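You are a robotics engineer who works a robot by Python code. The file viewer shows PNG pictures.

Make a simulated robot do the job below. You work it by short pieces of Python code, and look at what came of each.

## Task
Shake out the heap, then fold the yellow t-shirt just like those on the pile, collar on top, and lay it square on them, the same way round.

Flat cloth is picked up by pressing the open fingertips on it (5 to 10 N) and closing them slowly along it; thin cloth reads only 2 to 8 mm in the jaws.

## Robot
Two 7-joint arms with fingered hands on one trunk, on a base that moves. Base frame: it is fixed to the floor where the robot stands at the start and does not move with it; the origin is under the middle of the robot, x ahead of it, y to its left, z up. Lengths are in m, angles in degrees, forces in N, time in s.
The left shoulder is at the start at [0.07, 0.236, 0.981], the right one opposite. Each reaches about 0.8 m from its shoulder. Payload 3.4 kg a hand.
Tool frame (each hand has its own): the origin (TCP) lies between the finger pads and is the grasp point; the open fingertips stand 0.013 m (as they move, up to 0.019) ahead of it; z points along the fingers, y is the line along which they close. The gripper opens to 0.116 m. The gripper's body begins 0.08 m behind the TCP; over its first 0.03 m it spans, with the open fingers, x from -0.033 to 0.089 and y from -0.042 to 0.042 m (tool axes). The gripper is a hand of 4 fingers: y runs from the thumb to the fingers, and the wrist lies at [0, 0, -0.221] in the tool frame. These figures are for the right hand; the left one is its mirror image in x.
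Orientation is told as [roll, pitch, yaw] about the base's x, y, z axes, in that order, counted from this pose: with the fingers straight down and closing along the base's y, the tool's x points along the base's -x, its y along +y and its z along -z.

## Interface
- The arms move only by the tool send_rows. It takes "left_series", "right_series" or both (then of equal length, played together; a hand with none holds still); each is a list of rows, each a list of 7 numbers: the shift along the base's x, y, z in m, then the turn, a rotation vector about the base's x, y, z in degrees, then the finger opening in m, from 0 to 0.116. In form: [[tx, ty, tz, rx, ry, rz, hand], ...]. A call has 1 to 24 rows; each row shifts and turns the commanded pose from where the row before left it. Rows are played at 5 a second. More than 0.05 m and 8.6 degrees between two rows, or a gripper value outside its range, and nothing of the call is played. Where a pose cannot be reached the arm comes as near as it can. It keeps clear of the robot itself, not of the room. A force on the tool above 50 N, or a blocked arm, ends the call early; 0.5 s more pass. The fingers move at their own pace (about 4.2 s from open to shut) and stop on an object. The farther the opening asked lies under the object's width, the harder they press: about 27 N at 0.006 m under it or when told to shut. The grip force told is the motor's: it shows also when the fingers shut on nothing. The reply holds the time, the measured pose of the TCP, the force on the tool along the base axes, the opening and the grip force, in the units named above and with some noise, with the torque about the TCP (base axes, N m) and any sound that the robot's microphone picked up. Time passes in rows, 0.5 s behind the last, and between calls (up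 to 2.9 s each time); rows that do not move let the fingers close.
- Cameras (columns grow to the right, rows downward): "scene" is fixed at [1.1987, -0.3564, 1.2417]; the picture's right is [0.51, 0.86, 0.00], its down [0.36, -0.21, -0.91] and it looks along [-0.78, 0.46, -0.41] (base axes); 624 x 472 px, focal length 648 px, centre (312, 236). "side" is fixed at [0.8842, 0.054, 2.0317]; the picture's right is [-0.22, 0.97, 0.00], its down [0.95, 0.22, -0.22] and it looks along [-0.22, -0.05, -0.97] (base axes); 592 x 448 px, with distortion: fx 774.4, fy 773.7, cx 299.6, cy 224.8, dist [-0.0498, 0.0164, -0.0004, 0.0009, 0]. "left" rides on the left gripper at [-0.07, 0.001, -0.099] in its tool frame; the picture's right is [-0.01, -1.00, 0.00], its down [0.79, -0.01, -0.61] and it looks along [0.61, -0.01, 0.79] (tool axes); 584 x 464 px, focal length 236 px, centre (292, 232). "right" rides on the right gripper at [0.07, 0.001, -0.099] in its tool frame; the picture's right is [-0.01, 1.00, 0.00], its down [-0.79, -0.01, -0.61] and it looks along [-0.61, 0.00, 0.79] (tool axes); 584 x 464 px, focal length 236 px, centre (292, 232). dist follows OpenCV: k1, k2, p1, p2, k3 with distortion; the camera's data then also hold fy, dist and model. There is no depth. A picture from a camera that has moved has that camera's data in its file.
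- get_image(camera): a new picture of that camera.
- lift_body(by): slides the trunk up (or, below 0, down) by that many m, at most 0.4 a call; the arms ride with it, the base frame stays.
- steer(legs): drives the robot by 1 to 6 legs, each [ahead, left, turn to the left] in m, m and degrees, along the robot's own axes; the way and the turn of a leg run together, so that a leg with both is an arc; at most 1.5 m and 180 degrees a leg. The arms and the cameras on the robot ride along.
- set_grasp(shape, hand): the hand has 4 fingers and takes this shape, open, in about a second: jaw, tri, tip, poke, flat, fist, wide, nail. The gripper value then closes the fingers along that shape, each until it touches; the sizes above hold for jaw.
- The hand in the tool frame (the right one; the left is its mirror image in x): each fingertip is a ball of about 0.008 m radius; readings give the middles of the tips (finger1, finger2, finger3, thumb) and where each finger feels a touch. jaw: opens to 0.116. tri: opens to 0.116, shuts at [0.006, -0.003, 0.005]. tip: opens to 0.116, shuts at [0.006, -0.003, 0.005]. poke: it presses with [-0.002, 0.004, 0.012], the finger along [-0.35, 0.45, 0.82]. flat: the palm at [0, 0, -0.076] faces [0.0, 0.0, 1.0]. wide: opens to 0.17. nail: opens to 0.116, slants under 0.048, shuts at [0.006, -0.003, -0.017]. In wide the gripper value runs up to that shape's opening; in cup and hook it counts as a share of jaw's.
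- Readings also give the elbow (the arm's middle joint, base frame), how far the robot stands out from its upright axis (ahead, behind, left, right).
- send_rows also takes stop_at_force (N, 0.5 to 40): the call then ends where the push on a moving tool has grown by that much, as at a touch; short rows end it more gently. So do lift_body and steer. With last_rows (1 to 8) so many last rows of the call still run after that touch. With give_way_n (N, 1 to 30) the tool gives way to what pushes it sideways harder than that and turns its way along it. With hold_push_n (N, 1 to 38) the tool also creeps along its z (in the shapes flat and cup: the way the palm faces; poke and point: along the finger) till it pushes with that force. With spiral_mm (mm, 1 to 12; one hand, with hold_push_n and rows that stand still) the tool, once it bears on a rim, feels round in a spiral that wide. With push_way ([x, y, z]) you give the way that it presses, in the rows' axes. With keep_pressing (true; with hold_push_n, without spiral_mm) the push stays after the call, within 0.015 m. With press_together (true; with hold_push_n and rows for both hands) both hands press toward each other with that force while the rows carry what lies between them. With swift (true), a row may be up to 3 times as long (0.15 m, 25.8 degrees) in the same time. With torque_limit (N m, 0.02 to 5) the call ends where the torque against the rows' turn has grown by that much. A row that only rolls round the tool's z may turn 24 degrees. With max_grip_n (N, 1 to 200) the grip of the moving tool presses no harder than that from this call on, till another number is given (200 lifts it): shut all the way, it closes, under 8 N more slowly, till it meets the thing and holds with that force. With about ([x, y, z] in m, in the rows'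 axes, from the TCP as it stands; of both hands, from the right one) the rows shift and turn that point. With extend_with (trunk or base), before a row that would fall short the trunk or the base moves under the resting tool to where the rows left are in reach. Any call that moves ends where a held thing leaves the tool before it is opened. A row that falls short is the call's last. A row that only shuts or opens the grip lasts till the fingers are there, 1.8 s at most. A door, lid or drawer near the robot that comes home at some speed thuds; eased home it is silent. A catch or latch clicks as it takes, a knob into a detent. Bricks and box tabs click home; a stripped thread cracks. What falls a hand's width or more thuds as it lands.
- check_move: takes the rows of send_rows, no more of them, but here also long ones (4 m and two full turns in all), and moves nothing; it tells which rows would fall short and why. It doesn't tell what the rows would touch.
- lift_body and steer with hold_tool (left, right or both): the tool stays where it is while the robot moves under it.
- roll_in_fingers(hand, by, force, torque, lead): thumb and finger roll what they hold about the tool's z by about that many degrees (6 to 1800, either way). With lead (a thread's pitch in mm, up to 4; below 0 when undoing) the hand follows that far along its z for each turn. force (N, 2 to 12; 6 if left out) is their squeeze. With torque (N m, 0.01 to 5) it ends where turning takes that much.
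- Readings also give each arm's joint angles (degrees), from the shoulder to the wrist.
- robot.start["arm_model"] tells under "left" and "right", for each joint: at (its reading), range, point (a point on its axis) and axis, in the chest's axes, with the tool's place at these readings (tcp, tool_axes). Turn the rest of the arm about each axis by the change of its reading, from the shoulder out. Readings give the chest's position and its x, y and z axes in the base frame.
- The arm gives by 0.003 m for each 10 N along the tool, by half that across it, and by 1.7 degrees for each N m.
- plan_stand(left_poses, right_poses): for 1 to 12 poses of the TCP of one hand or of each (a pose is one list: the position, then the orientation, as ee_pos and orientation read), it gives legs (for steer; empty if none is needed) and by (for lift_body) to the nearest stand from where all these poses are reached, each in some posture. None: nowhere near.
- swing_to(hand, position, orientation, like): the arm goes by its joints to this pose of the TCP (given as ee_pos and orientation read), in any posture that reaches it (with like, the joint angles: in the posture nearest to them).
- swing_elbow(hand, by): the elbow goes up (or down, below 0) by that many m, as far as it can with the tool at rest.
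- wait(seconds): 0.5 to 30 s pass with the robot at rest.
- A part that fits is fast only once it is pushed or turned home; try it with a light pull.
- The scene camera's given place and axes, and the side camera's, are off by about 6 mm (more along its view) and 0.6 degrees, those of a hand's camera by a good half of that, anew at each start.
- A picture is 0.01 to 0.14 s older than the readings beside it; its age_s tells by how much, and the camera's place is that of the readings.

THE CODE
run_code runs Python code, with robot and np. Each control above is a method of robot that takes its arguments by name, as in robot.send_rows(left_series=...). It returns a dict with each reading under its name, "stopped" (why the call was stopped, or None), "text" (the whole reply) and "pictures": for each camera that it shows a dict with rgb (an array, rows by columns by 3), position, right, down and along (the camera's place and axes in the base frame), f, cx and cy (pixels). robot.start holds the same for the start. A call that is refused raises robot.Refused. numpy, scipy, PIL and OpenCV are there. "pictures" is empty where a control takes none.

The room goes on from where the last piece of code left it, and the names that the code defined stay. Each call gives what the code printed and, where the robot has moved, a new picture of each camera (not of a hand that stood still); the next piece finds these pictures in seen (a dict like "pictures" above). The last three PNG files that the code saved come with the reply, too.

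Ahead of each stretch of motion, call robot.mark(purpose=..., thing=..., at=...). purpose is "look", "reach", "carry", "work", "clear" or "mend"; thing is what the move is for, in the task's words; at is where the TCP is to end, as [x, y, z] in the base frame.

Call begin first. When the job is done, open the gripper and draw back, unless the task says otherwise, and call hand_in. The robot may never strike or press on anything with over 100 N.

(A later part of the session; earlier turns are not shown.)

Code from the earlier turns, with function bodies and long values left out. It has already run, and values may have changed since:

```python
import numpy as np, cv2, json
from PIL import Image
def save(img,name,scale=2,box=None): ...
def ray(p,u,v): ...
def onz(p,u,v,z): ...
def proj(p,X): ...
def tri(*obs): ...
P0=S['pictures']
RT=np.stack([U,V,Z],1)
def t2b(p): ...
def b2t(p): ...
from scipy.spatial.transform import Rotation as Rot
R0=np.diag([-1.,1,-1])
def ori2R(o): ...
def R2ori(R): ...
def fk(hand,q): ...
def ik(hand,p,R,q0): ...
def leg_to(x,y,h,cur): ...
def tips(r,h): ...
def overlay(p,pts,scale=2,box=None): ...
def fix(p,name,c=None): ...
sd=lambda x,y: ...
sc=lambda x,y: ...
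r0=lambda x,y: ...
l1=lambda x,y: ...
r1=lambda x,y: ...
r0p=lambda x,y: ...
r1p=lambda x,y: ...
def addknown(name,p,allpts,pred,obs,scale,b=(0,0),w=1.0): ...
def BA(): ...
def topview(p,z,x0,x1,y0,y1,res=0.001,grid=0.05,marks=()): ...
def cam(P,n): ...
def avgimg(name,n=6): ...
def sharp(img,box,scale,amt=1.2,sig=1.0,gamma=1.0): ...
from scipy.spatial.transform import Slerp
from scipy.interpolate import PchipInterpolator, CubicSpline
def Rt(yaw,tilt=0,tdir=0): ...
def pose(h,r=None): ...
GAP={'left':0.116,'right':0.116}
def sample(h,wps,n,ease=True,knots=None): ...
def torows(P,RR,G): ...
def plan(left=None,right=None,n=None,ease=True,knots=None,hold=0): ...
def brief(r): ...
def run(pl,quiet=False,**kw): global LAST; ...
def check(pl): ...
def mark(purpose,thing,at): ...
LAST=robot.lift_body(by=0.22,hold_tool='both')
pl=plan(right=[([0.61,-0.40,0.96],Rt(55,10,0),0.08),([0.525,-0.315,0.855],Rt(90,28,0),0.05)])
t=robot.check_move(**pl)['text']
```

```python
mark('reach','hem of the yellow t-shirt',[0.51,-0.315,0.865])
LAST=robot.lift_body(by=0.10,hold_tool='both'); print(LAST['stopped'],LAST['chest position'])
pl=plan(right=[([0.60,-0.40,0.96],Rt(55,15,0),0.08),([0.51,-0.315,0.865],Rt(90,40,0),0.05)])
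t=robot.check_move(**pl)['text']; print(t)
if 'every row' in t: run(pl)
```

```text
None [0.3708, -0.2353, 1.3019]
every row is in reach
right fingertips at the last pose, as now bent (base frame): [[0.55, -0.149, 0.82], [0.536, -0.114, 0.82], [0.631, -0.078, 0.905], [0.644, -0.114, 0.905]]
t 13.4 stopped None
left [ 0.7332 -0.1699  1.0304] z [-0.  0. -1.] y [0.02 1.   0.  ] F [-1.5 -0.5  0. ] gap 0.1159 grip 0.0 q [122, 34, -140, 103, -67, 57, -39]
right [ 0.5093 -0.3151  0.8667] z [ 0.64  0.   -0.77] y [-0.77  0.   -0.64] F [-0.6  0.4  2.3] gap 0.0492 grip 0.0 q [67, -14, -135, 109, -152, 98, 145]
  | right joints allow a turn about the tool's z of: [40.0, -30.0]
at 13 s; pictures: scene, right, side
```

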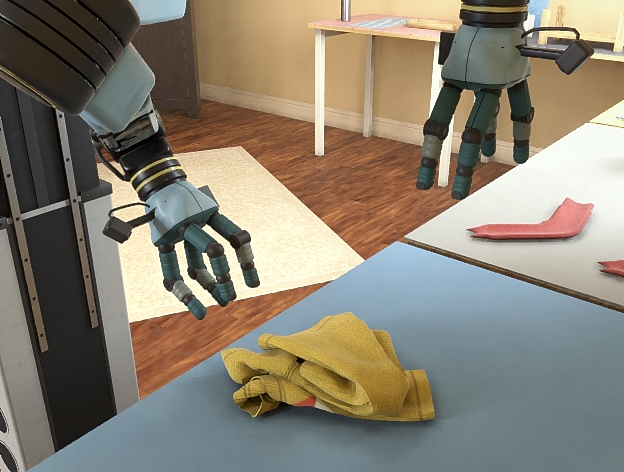

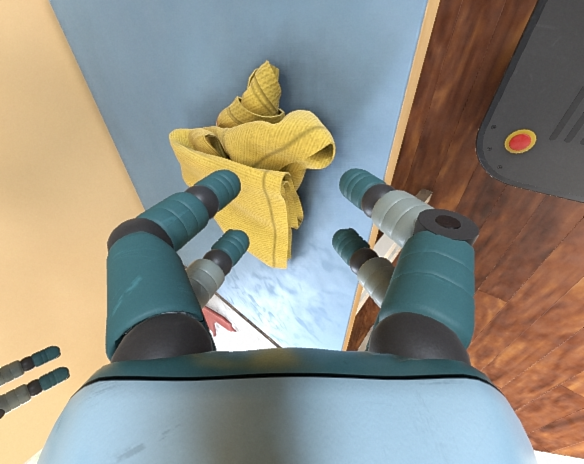

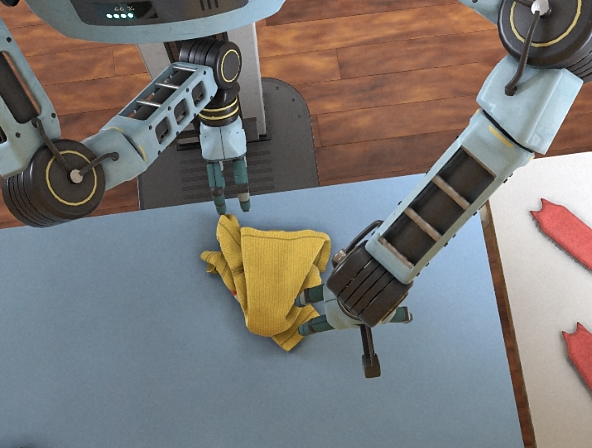

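```python
P2=dict(seen); R2=LAST
p=avgimg('right',4)
im=sharp(p['rgb'],(160,50,345,280),5,0.4)
Image.fromarray(np.rot90(im,-1).copy()).save('a.png')
im=sharp(p['rgb'],(240,150,320,275),10,0.4)
Image.fromarray(np.rot90(im,-1).copy()).save('b.png')
Image.fromarray(overlay(cam(P2,'scene'),tips(LAST,'right'),4,(130,220,380,430))).save('c.png')
```

```text
at 13 s; pictures: a.png, b.png, c.png
```

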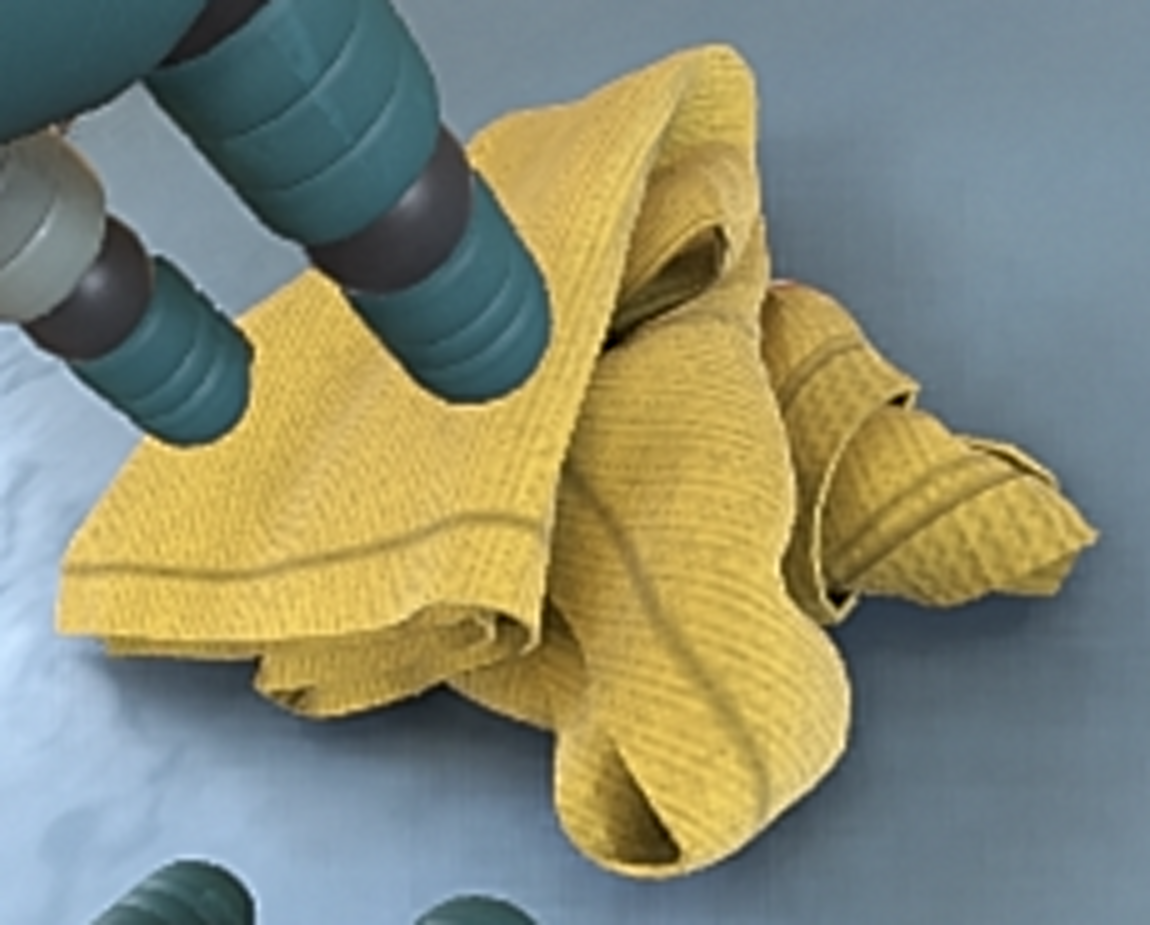

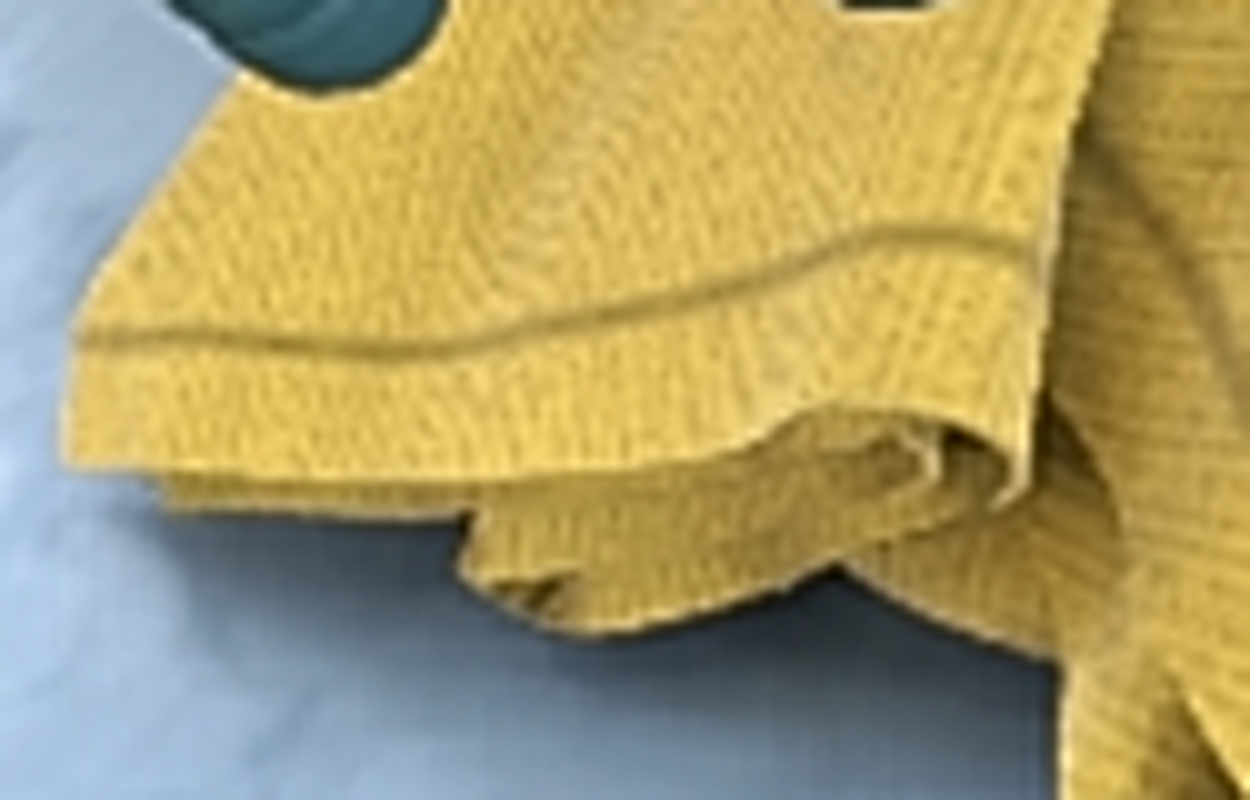

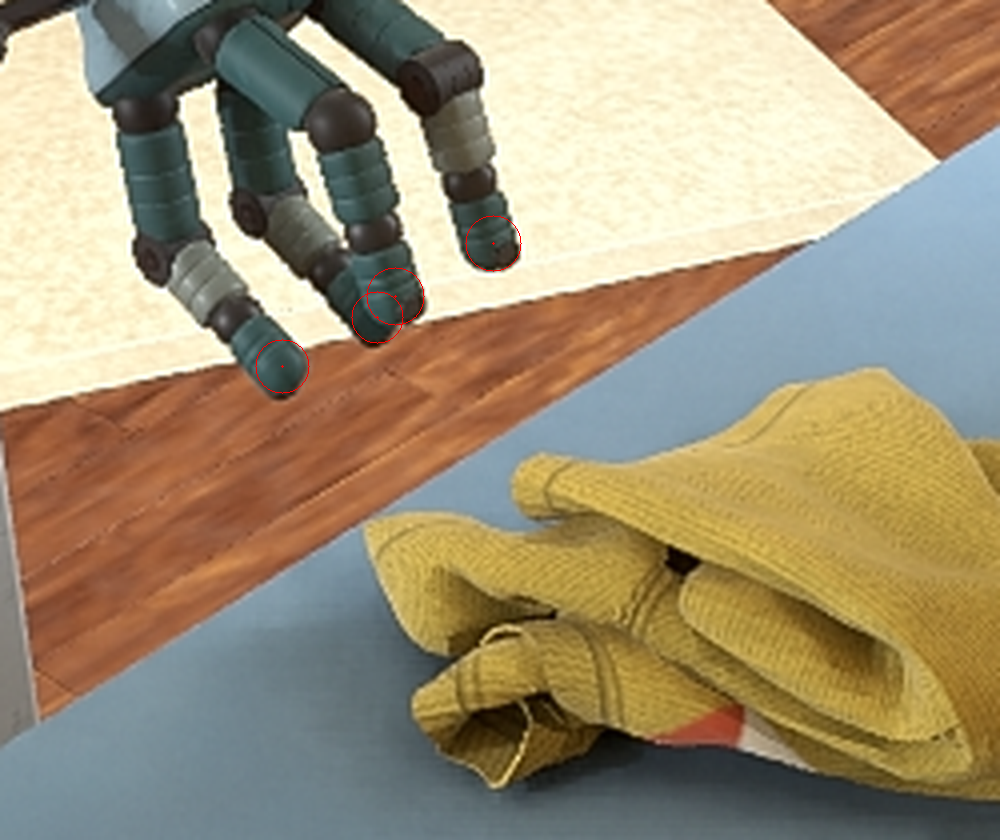

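```python
r2=lambda x,y:(cam(P2,'right'),160+y/5,280-x/5)   # pixel in the rotated enlargement
print('T',b2t(tri(r2(255,685),(cam(P0,'right'),315+740/9,148+150/9))[0]),tri(r2(255,685),(cam(P0,'right'),315+740/9,148+150/9))[1])
print('fold',b2t(tri(r2(535,640),(cam(P0,'right'),315+390/9,148+288/9))[0]))
print('tip',b2t(tri(r2(58,632),(cam(P0,'right'),315+1100/9,148+100/9))[0]))
pl=plan(right=[([0.55,-0.27,0.885],Rt(115,22,0),0.045),([0.625,-0.165,0.85],Rt(163),0.04)],
        left=[([0.70,-0.04,1.03],Rt(30),0.09),([0.62,0.04,0.99],Rt(90),0.06)])
t=robot.check_move(**pl)['text']; print(len(pl['left_series']),t)
if 'fall short' not in t:
    mark('reach','hem corner of the yellow t-shirt',[0.625,-0.165,0.85]); run(pl)
```

```text
T [ 0.56596566 -0.23763118  0.7902195 ] [0.0007141383052188637, 0.0007141383052189338]
fold [ 0.55800599 -0.31031847  0.81231253]
tip [ 0.5785103  -0.17327055  0.79486616]
15 right hand would fall short: row 14, 15 (row 14: the arm would meet the robot's body; short by 0.012 m and 4.0 degrees; the last pose is in reach with the trunk moved by -0.15 m; with extend_with the robot looks for a place from which the rows are in reach)
left fingertips at the last pose, as now bent (base frame): [[0.497, 0.25, 0.986], [0.51, 0.214, 0.986], [0.634, 0.261, 0.986], [0.62, 0.297, 0.986]]
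right fingertips at the last pose, as now bent (base frame): [[0.663, 0.034, 0.845], [0.626, 0.032, 0.845], [0.621, 0.098, 0.845], [0.659, 0.1, 0.845]]
at 13 s; pictures: scene, side
```

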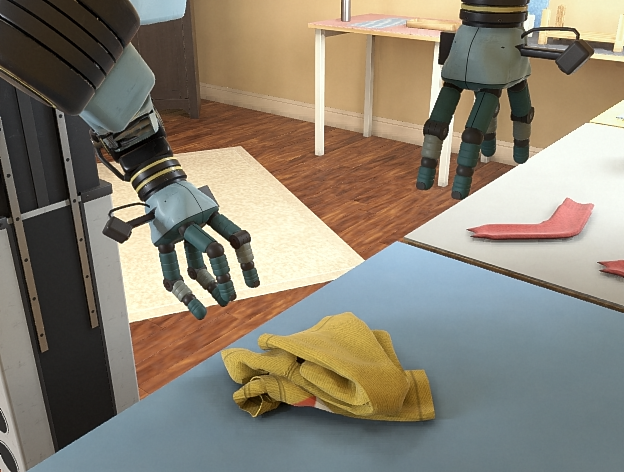

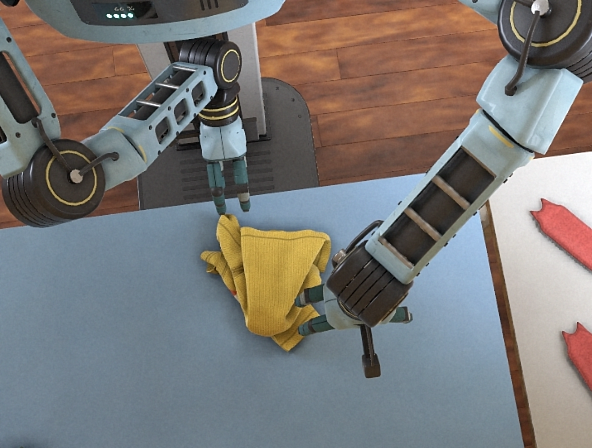

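```python
for dv in (0.04,0.07,0.10):
  for dz in (0,0.06):
    pl=plan(right=[([0.55,-0.27-dv,0.885+dz],Rt(115,22,0),0.045),([0.625,-0.17-dv,0.85+dz],Rt(163),0.04),([0.615,-0.175-dv,0.785+dz],Rt(163),0.04)])
    print(dv,dz,robot.check_move(**pl)['text'].split('\n')[0])
```

```text
0.04 0 right hand would fall short: row 15 (row 15: the arm would meet the robot's body; short by 0.027 m and 0.0 degrees; the last pose is in reach with the trunk moved by -0.05 m; with extend_with the robot looks for a place from which the rows are in reach)
0.04 0.06 every row is in reach
0.07 0 every row is in reach
0.07 0.06 every row is in reach
0.1 0 every row is in reach
0.1 0.06 every row is in reach
at 13 s; pictures: scene, side
```

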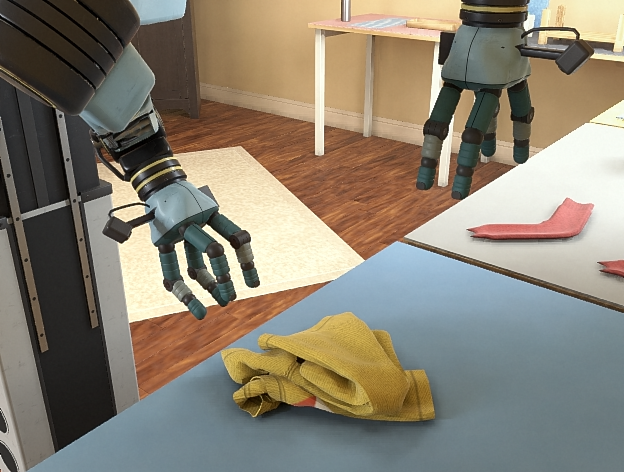

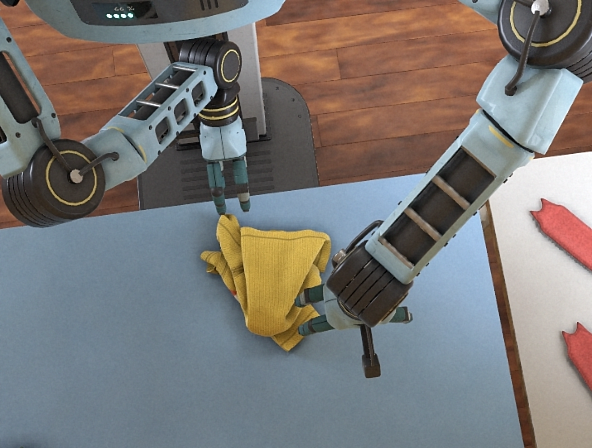

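```python
mark('reach','hem corner of the yellow t-shirt',[0.625,-0.168,0.845])
LAST=robot.steer(legs=[[0,0.08,0.6]]); print(LAST['stopped'],b2t(LAST['chest position']),LAST['robot x, y, heading'])
pl=plan(right=[([0.56,-0.20,0.875],Rt(122,20,0),0.045),([0.622,-0.168,0.845],Rt(163),0.04)],
        left=[([0.69,0.0,1.02],Rt(45),0.09),([0.62,0.05,0.99],Rt(90),0.06)])
t=robot.check_move(**pl)['text']; print(len(pl['left_series']),t)
if 'fall short' not in t: run(pl)
```

```text
None [ 0.26369045 -0.26715435  1.3008    ] [0.3454, -0.1601, 20.3]
15 every row is in reach
left fingertips at the last pose, as now bent (base frame): [[0.494, 0.257, 0.987], [0.507, 0.222, 0.986], [0.631, 0.268, 0.986], [0.617, 0.304, 0.986]]
right fingertips at the last pose, as now bent (base frame): [[0.663, 0.029, 0.84], [0.625, 0.027, 0.84], [0.621, 0.093, 0.84], [0.659, 0.095, 0.84]]
t 19.4 stopped None
left [0.6194 0.0473 0.9913] z [-0.    0.01 -1.  ] y [-1.  0.  0.] F [-0.6  0.6 -0.2] gap 0.0596 grip 0.0 q [105, 83, -123, 127, -100, 75, 45]
right [ 0.6216 -0.1701  0.8446] z [-0.01  0.   -1.  ] y [-0.29 -0.96 -0.  ] F [ 0.3  0.1 -0.1] gap 0.0407 grip 0.0 q [76, -11, -121, 72, -95, 59, 15]
  | left joints allow a turn about the tool's z of: [210.0, -120.0]
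  | right joints allow a turn about the tool's z of: [160.0, -180.0]
at 19 s; pictures: scene, right, left, side
```

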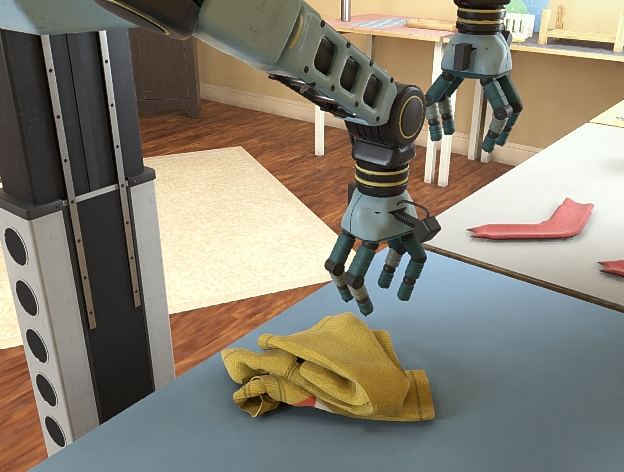

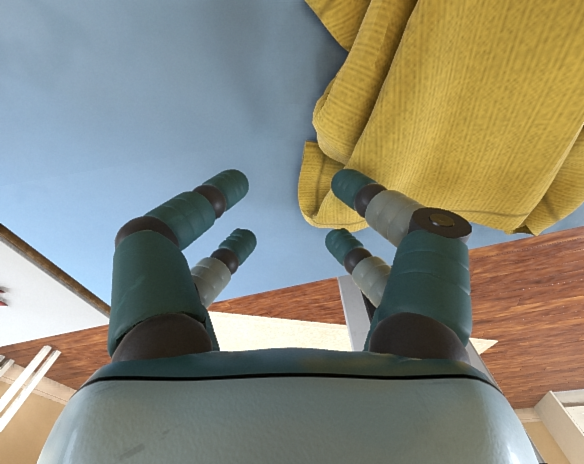

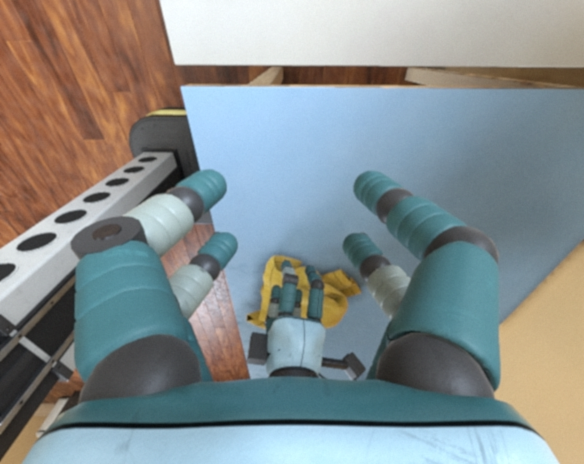

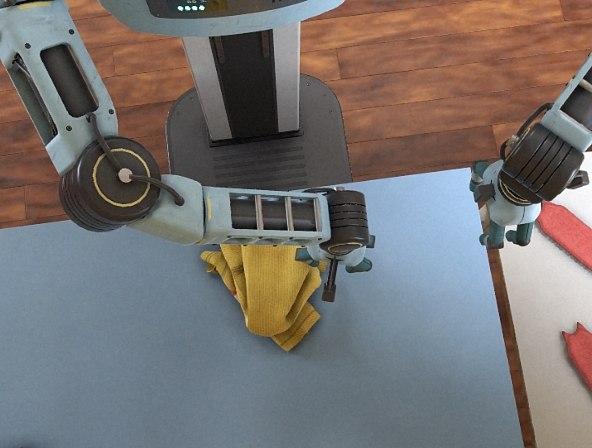

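```python
P3=dict(seen); R3=LAST
p=avgimg('right',4)
Image.fromarray(sharp(p['rgb'],(280,90,400,245),7,0.4)).save('a.png')
c=fix(p,'right')
Image.fromarray(topview(c,0.784,0.55,0.69,-0.25,-0.14,0.00016,grid=0.01)).save('b.png')
print(tips(LAST,'right')@RT)
Image.fromarray(overlay(c,tips(LAST,'right'),4,(180,140,400,280))).save('c.png')
```

```text
[[ 0.63179822 -0.20301461  0.84081492]
 [ 0.59579327 -0.19148285  0.8404797 ]
 [ 0.61155939 -0.13784768  0.83988146]
 [ 0.64815753 -0.14809464  0.83901776]]
at 19 s; pictures: a.png, b.png, c.png
```

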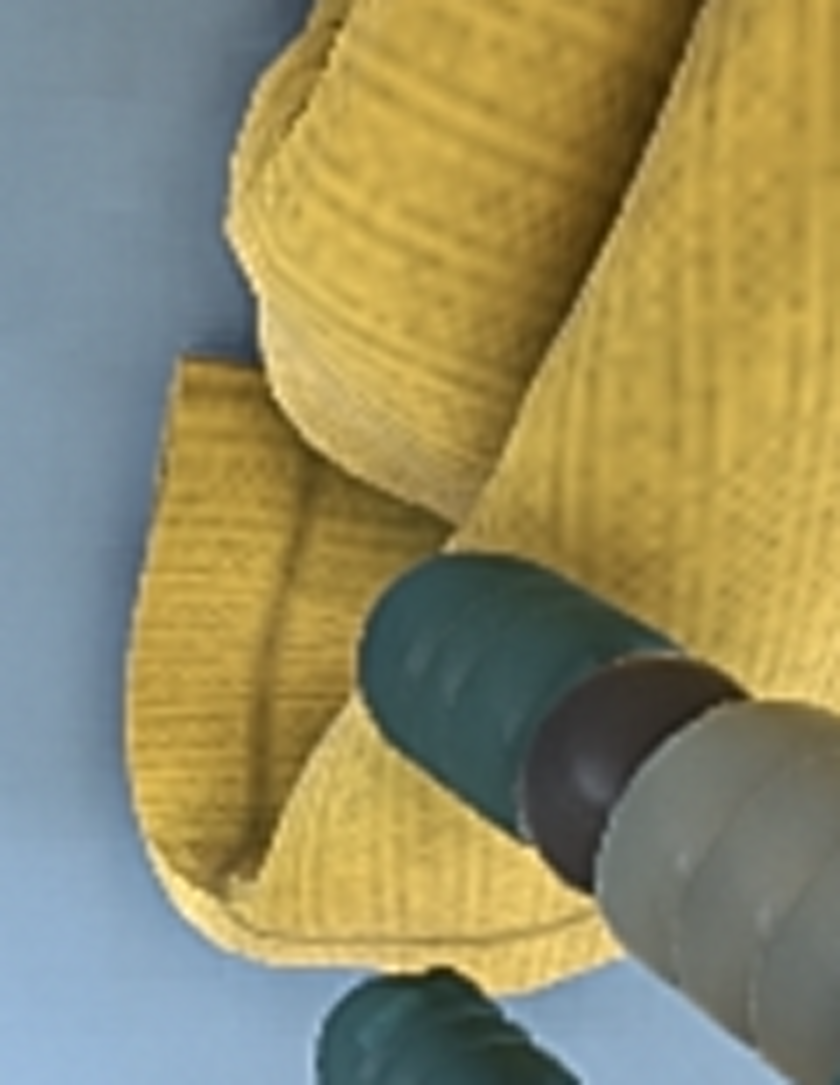

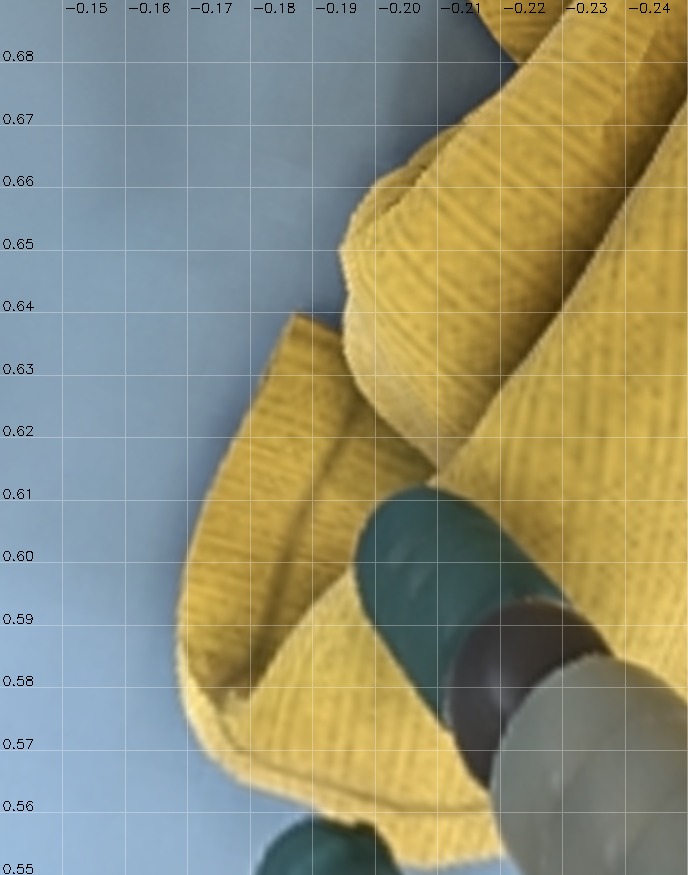

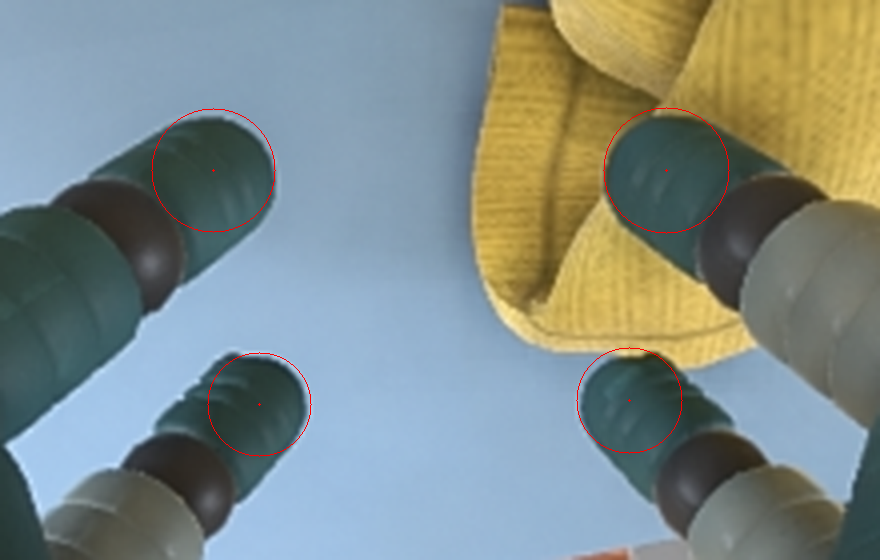

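```python
mark('reach','hem corner of the yellow t-shirt',[0.611,-0.166,0.793])
run(plan(right=[([0.611,-0.166,0.806],Rt(163,7,163),0.04)],n=4),quiet=True)
r=run({'right_series':[[0,0,0,0,0,0,0.04]]*7},hold_push_n=7)
print(r['text'])
print(tips(LAST,'right')@RT)
```

```text
t 22.3 stopped None
left [0.6189 0.0471 0.9913] z [-0.    0.01 -1.  ] y [-1.  0.  0.] F [-0.4  0.6  0. ] gap 0.0596 grip 0.0 q [105, 83, -123, 127, -100, 75, 45]
right [ 0.6103 -0.1663  0.7964] z [-0.11  0.03 -0.99] y [-0.29 -0.96  0.  ] F [ 1.8 -0.4  5.8] gap 0.0407 grip 0.0 q [67, -14, -121, 58, -91, 57, 3]
  | right joints allow a turn about the tool's z of: [170.0, -170.0]
t: 22.3
left_ee_pos: [0.5623, 0.2628, 0.9913]
left_orientation: [0.2, -0.3, 110.5]
left_contact_force: [-0.6, 0.4, 0.0]
left_mean force: [-0.69, 0.28, 0.0]
left_wrist_torque: [-0.06, -0.08, 0.0]
left_finger_gap: 0.0596
left_grip_force: 0.0
left_shape: jaw
left_fingertips: [[-0.0198, 0.0381, 0.0035], [0.0186, 0.0381, 0.0047], [0.0191, -0.0382, 0.0041], [-0.0188, -0.0382, 0.0041]]
left_joint angles: [105.3, 82.8, -123.3, 127.3, -99.9, 74.8, 45.4]
left_elbow: [0.286, 0.356, 1.3]
right_ee_pos: [0.6297, 0.0602, 0.7964]
right_orientation: [0.2, -6.5, -176.3]
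right_contact_force: [1.8, 0.3, 5.8]
right_mean force: [1.15, 0.31, 1.3]
right_wrist_torque: [-0.27, 0.02, 0.06]
right_finger_gap: 0.0407
right_grip_force: 0.0
right_shape: jaw
right_fingertips: [[0.0194, 0.0285, 0.0036], [-0.0184, 0.028, 0.0042], [-0.019, -0.0279, 0.0049], [0.019, -0.0288, 0.0055]]
right_joint angles: [66.6, -13.7, -120.9, 58.4, -90.9, 57.1, 3.4]
right_elbow: [0.675, -0.195, 1.183]
right joints allow a turn about the tool's z of: [170.0, -170.0]
trunk travel left (down, up): [-0.808, 0.132]
robot x, y, heading: [0.3454, -0.1602, 20.3]
stands out: [0.46, 0.26, 0.57, 0.3]
chest position: [0.3414, -0.1592, 1.2999]
chest axes: [[0.9372, 0.3489, -0.0019], [-0.3489, 0.9372, -0.0016], [0.0012, 0.0021, 1.0]]
[[ 0.62004618 -0.19905561  0.79072586]
 [ 0.58421065 -0.18757894  0.79440707]
 [ 0.59988642 -0.13392024  0.79358563]
 [ 0.63618963 -0.14408032  0.78868464]]
at 22 s; pictures: scene, right, side
```

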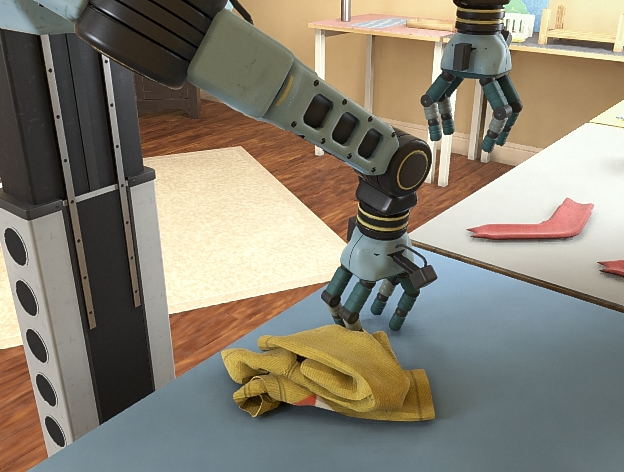

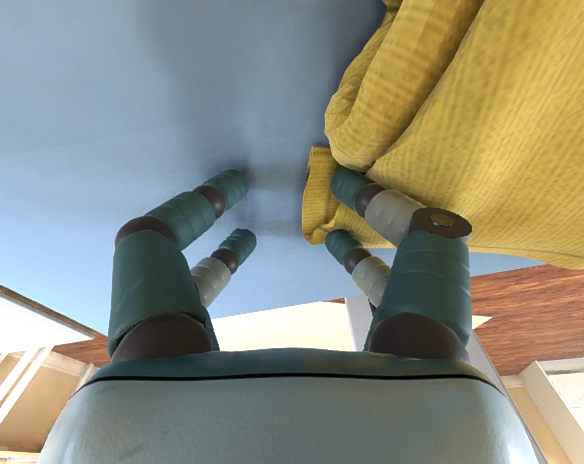

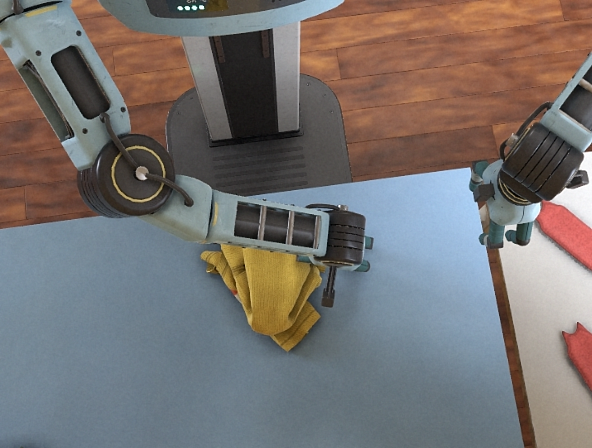

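```python
save(seen['right']['rgb'],'a.png',5,(200,110,420,280))
mark('work','pinch the hem corner of the yellow t-shirt',[0.611,-0.166,0.795])
rows=[[0,0,0,0,0,0,float(g)] for g in np.linspace(0.04,0,11)[1:]]+[[0,0,0,0,0,0,0.0]]*2
r=run({'right_series':rows},hold_push_n=7)
print([l for l in r['text'].split('\n') if 'right_finger' in l or 'touch' in l])
p=robot.get_image(camera='right')['pictures']['right']
save(p['rgb'],'b.png',5,(200,110,420,280))
```

```text
t 27.1 stopped None
left [0.6189 0.0471 0.9913] z [-0.    0.01 -1.  ] y [-1.  0.  0.] F [-0.6 -0.3  0.4] gap 0.0596 grip 0.1 q [105, 83, -123, 127, -100, 75, 45]
right [ 0.61   -0.1651  0.7932] z [-0.1   0.03 -0.99] y [-0.29 -0.96 -0.  ] F [0.9 0.5 7.1] gap 0.0082 grip 26.8 q [66, -14, -121, 58, -91, 57, 3]
  | right joints allow a turn about the tool's z of: [170.0, -170.0]
['right_finger_gap: 0.0082', 'right_fingertips: [[0.0186, 0.0016, 0.0009], [-0.0192, 0.005, 0.0017], [-0.0194, -0.0043, 0.0026], [0.0187, -0.0075, 0.0019]]']
at 27 s; pictures: scene, right, side, a.png, b.png
```

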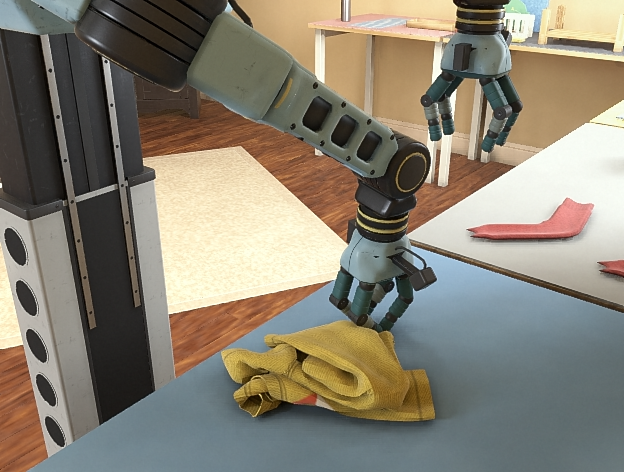

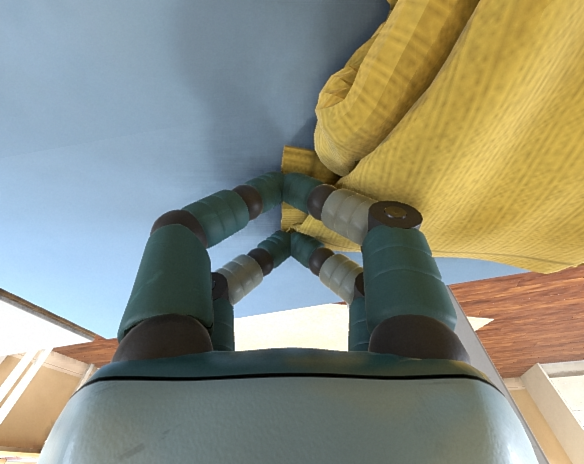

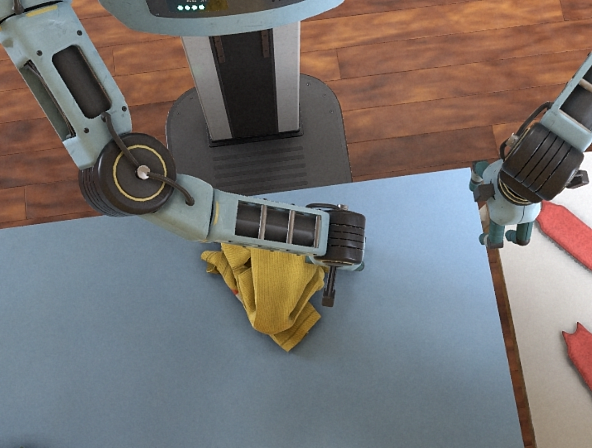

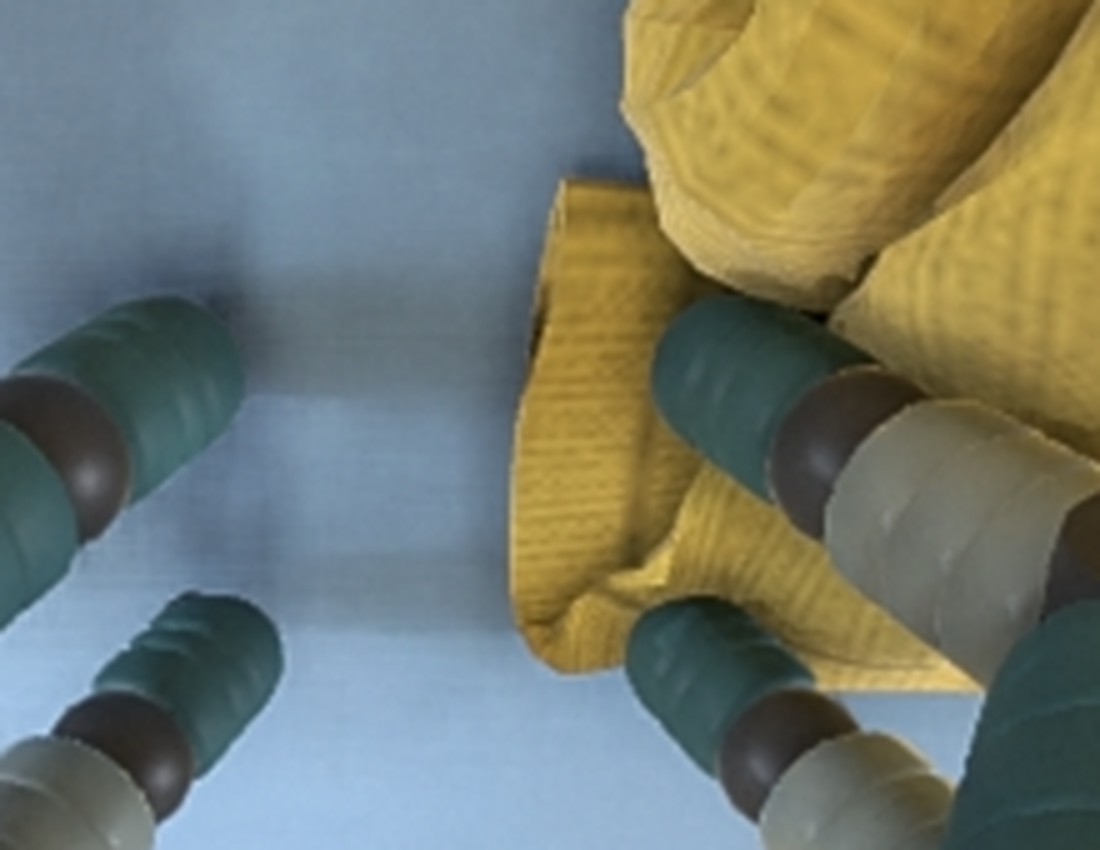

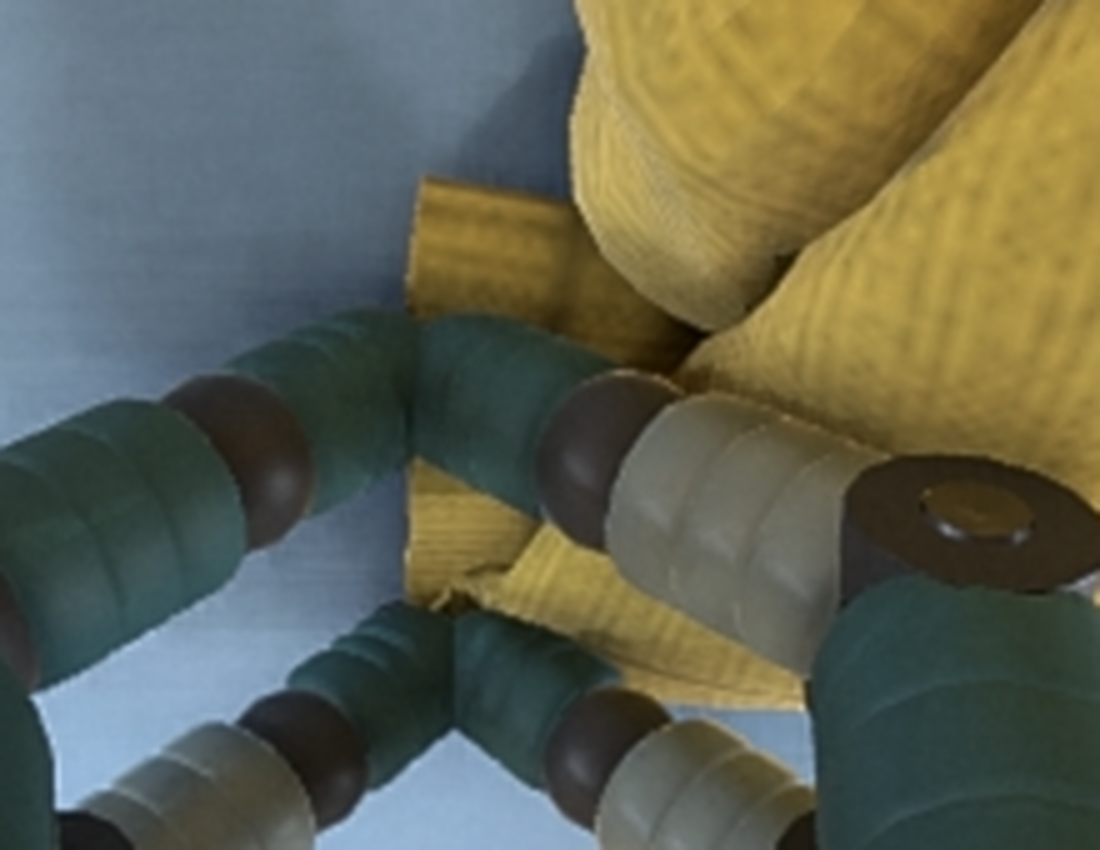

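```python
mark('work','lift the heap by its hem corner',[0.61,-0.175,0.87])
r=run(plan(right=[([0.61,-0.165,0.82],Rt(163,5,163),0.0),([0.61,-0.175,0.87],Rt(155),0.0)],n=6))
p=robot.get_image(camera='right')['pictures']['right']
save(p['rgb'],'b.png',4,(160,80,440,300))
```

```text
t 28.3 stopped stopped in row 4 (right hand): the held thing left the tool; the commanded pose is now the measured one
left [0.6192 0.0472 0.9913] z [-0.    0.01 -1.  ] y [-1.  0.  0.] F [-1.3  0.4  0.4] gap 0.0596 grip 0.1 q [105, 83, -123, 127, -100, 75, 45]
right [ 0.6098 -0.1671  0.8352] z [-0.06  0.02 -1.  ] y [-0.34 -0.94  0.  ] F [ 0.2 -0.3 -0.9] gap 0.0 grip 0.0 q [74, -11, -120, 70, -93, 59, 15]
  | right joints allow a turn about the tool's z of: [160.0, -180.0]
  | stopped in row 4 (right hand): the held thing left the tool; the commanded pose is now the measured one
at 28 s; pictures: scene, right, side, b.png
```

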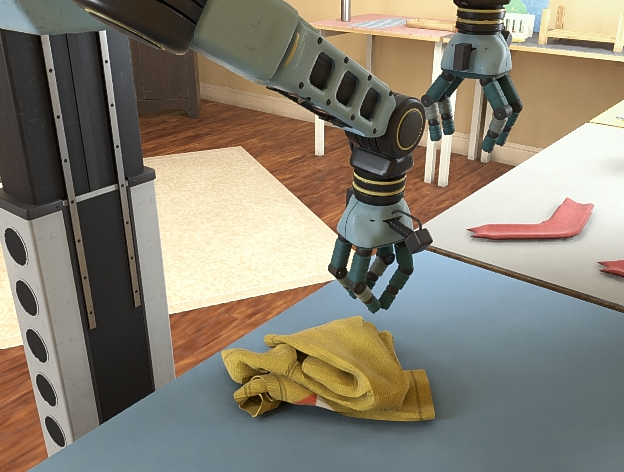

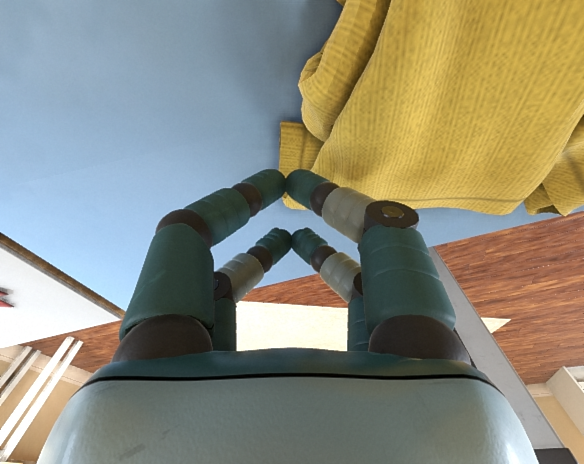

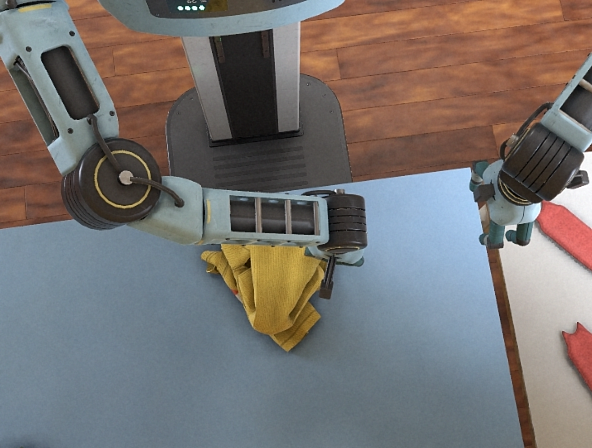

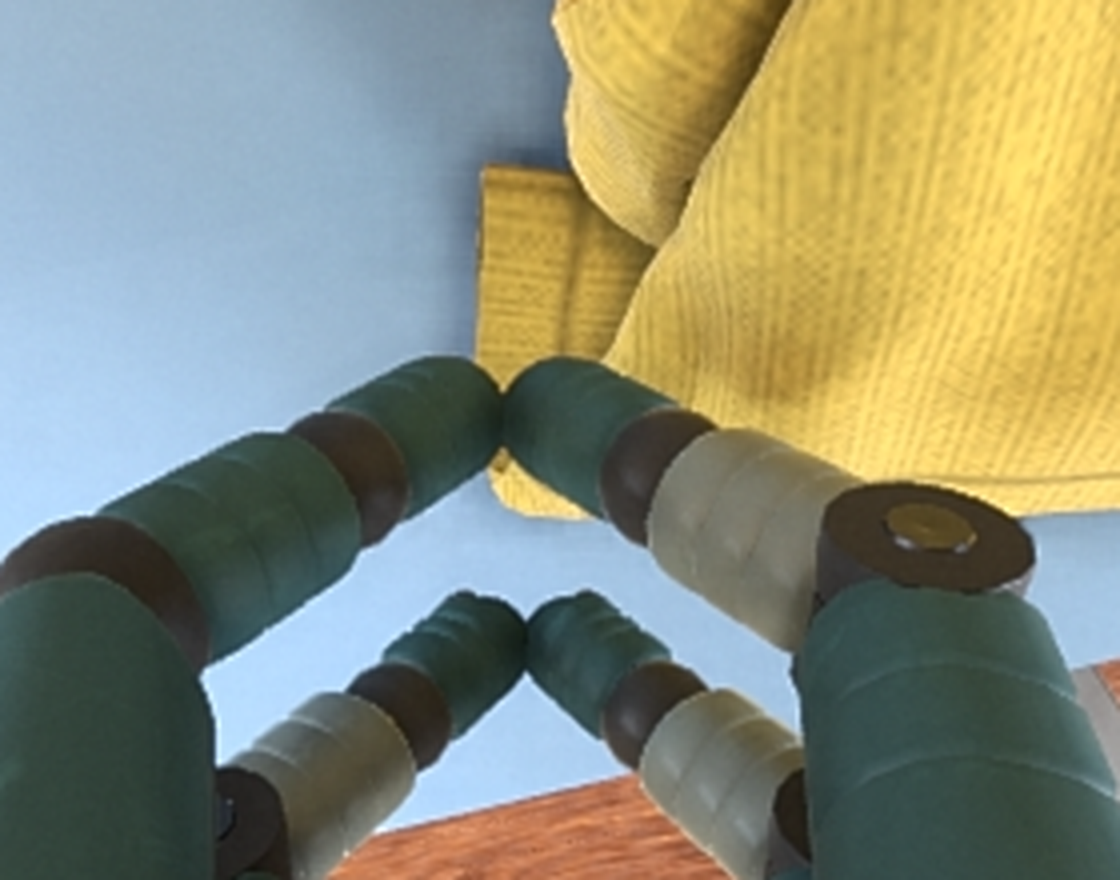

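```python
P4=dict(seen)
p=avgimg('right',4)
c=fix(p,'right')
Image.fromarray(topview(c,0.784,0.54,0.70,-0.27,-0.12,0.00018,grid=0.01)).save('b.png')
print(LAST['text'])
Image.fromarray(sharp(seen['scene']['rgb'],(212,280,445,430),5,0.3,gamma=0.8)).save('a.png')
```

```text
t: 28.3
left_ee_pos: [0.5625, 0.263, 0.9913]
left_orientation: [0.2, -0.3, 110.5]
left_contact_force: [-1.3, -0.1, 0.4]
left_wrist_torque: [0.02, -0.19, 0.01]
left_finger_gap: 0.0596
left_grip_force: 0.1
left_shape: jaw
left_fingertips: [[-0.0198, 0.0381, 0.0035], [0.0186, 0.0381, 0.0047], [0.0191, -0.0382, 0.0041], [-0.0188, -0.0382, 0.0041]]
left_joint angles: [105.3, 82.8, -123.3, 127.3, -99.9, 74.8, 45.4]
left_elbow: [0.286, 0.356, 1.3]
right_ee_pos: [0.6295, 0.0592, 0.8352]
right_orientation: [0.1, -3.8, -179.3]
right_contact_force: [0.3, -0.2, -0.9]
right_wrist_torque: [0.04, 0.07, 0.0]
right_finger_gap: 0.0
right_grip_force: 0.0
right_shape: jaw
right_fingertips: [[0.019, 0.0051, 0.0046], [-0.0192, 0.0062, 0.0055], [-0.0187, -0.0068, 0.0048], [0.0188, -0.0091, 0.005]]
right_joint angles: [73.9, -11.1, -120.1, 70.0, -93.1, 58.8, 14.9]
right_elbow: [0.695, -0.2, 1.213]
right joints allow a turn about the tool's z of: [160.0, -180.0]
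trunk travel left (down, up): [-0.806, 0.134]
robot x, y, heading: [0.3454, -0.1602, 20.3]
stands out: [0.45, 0.26, 0.57, 0.3]
chest position: [0.3418, -0.1588, 1.2997]
chest axes: [[0.9372, 0.3489, -0.0023], [-0.3489, 0.9372, -0.0018], [0.0015, 0.0024, 1.0]]
stopped in row 4 (right hand): the held thing left the tool; the commanded pose is now the measured one
at 28 s; pictures: b.png, a.png
```

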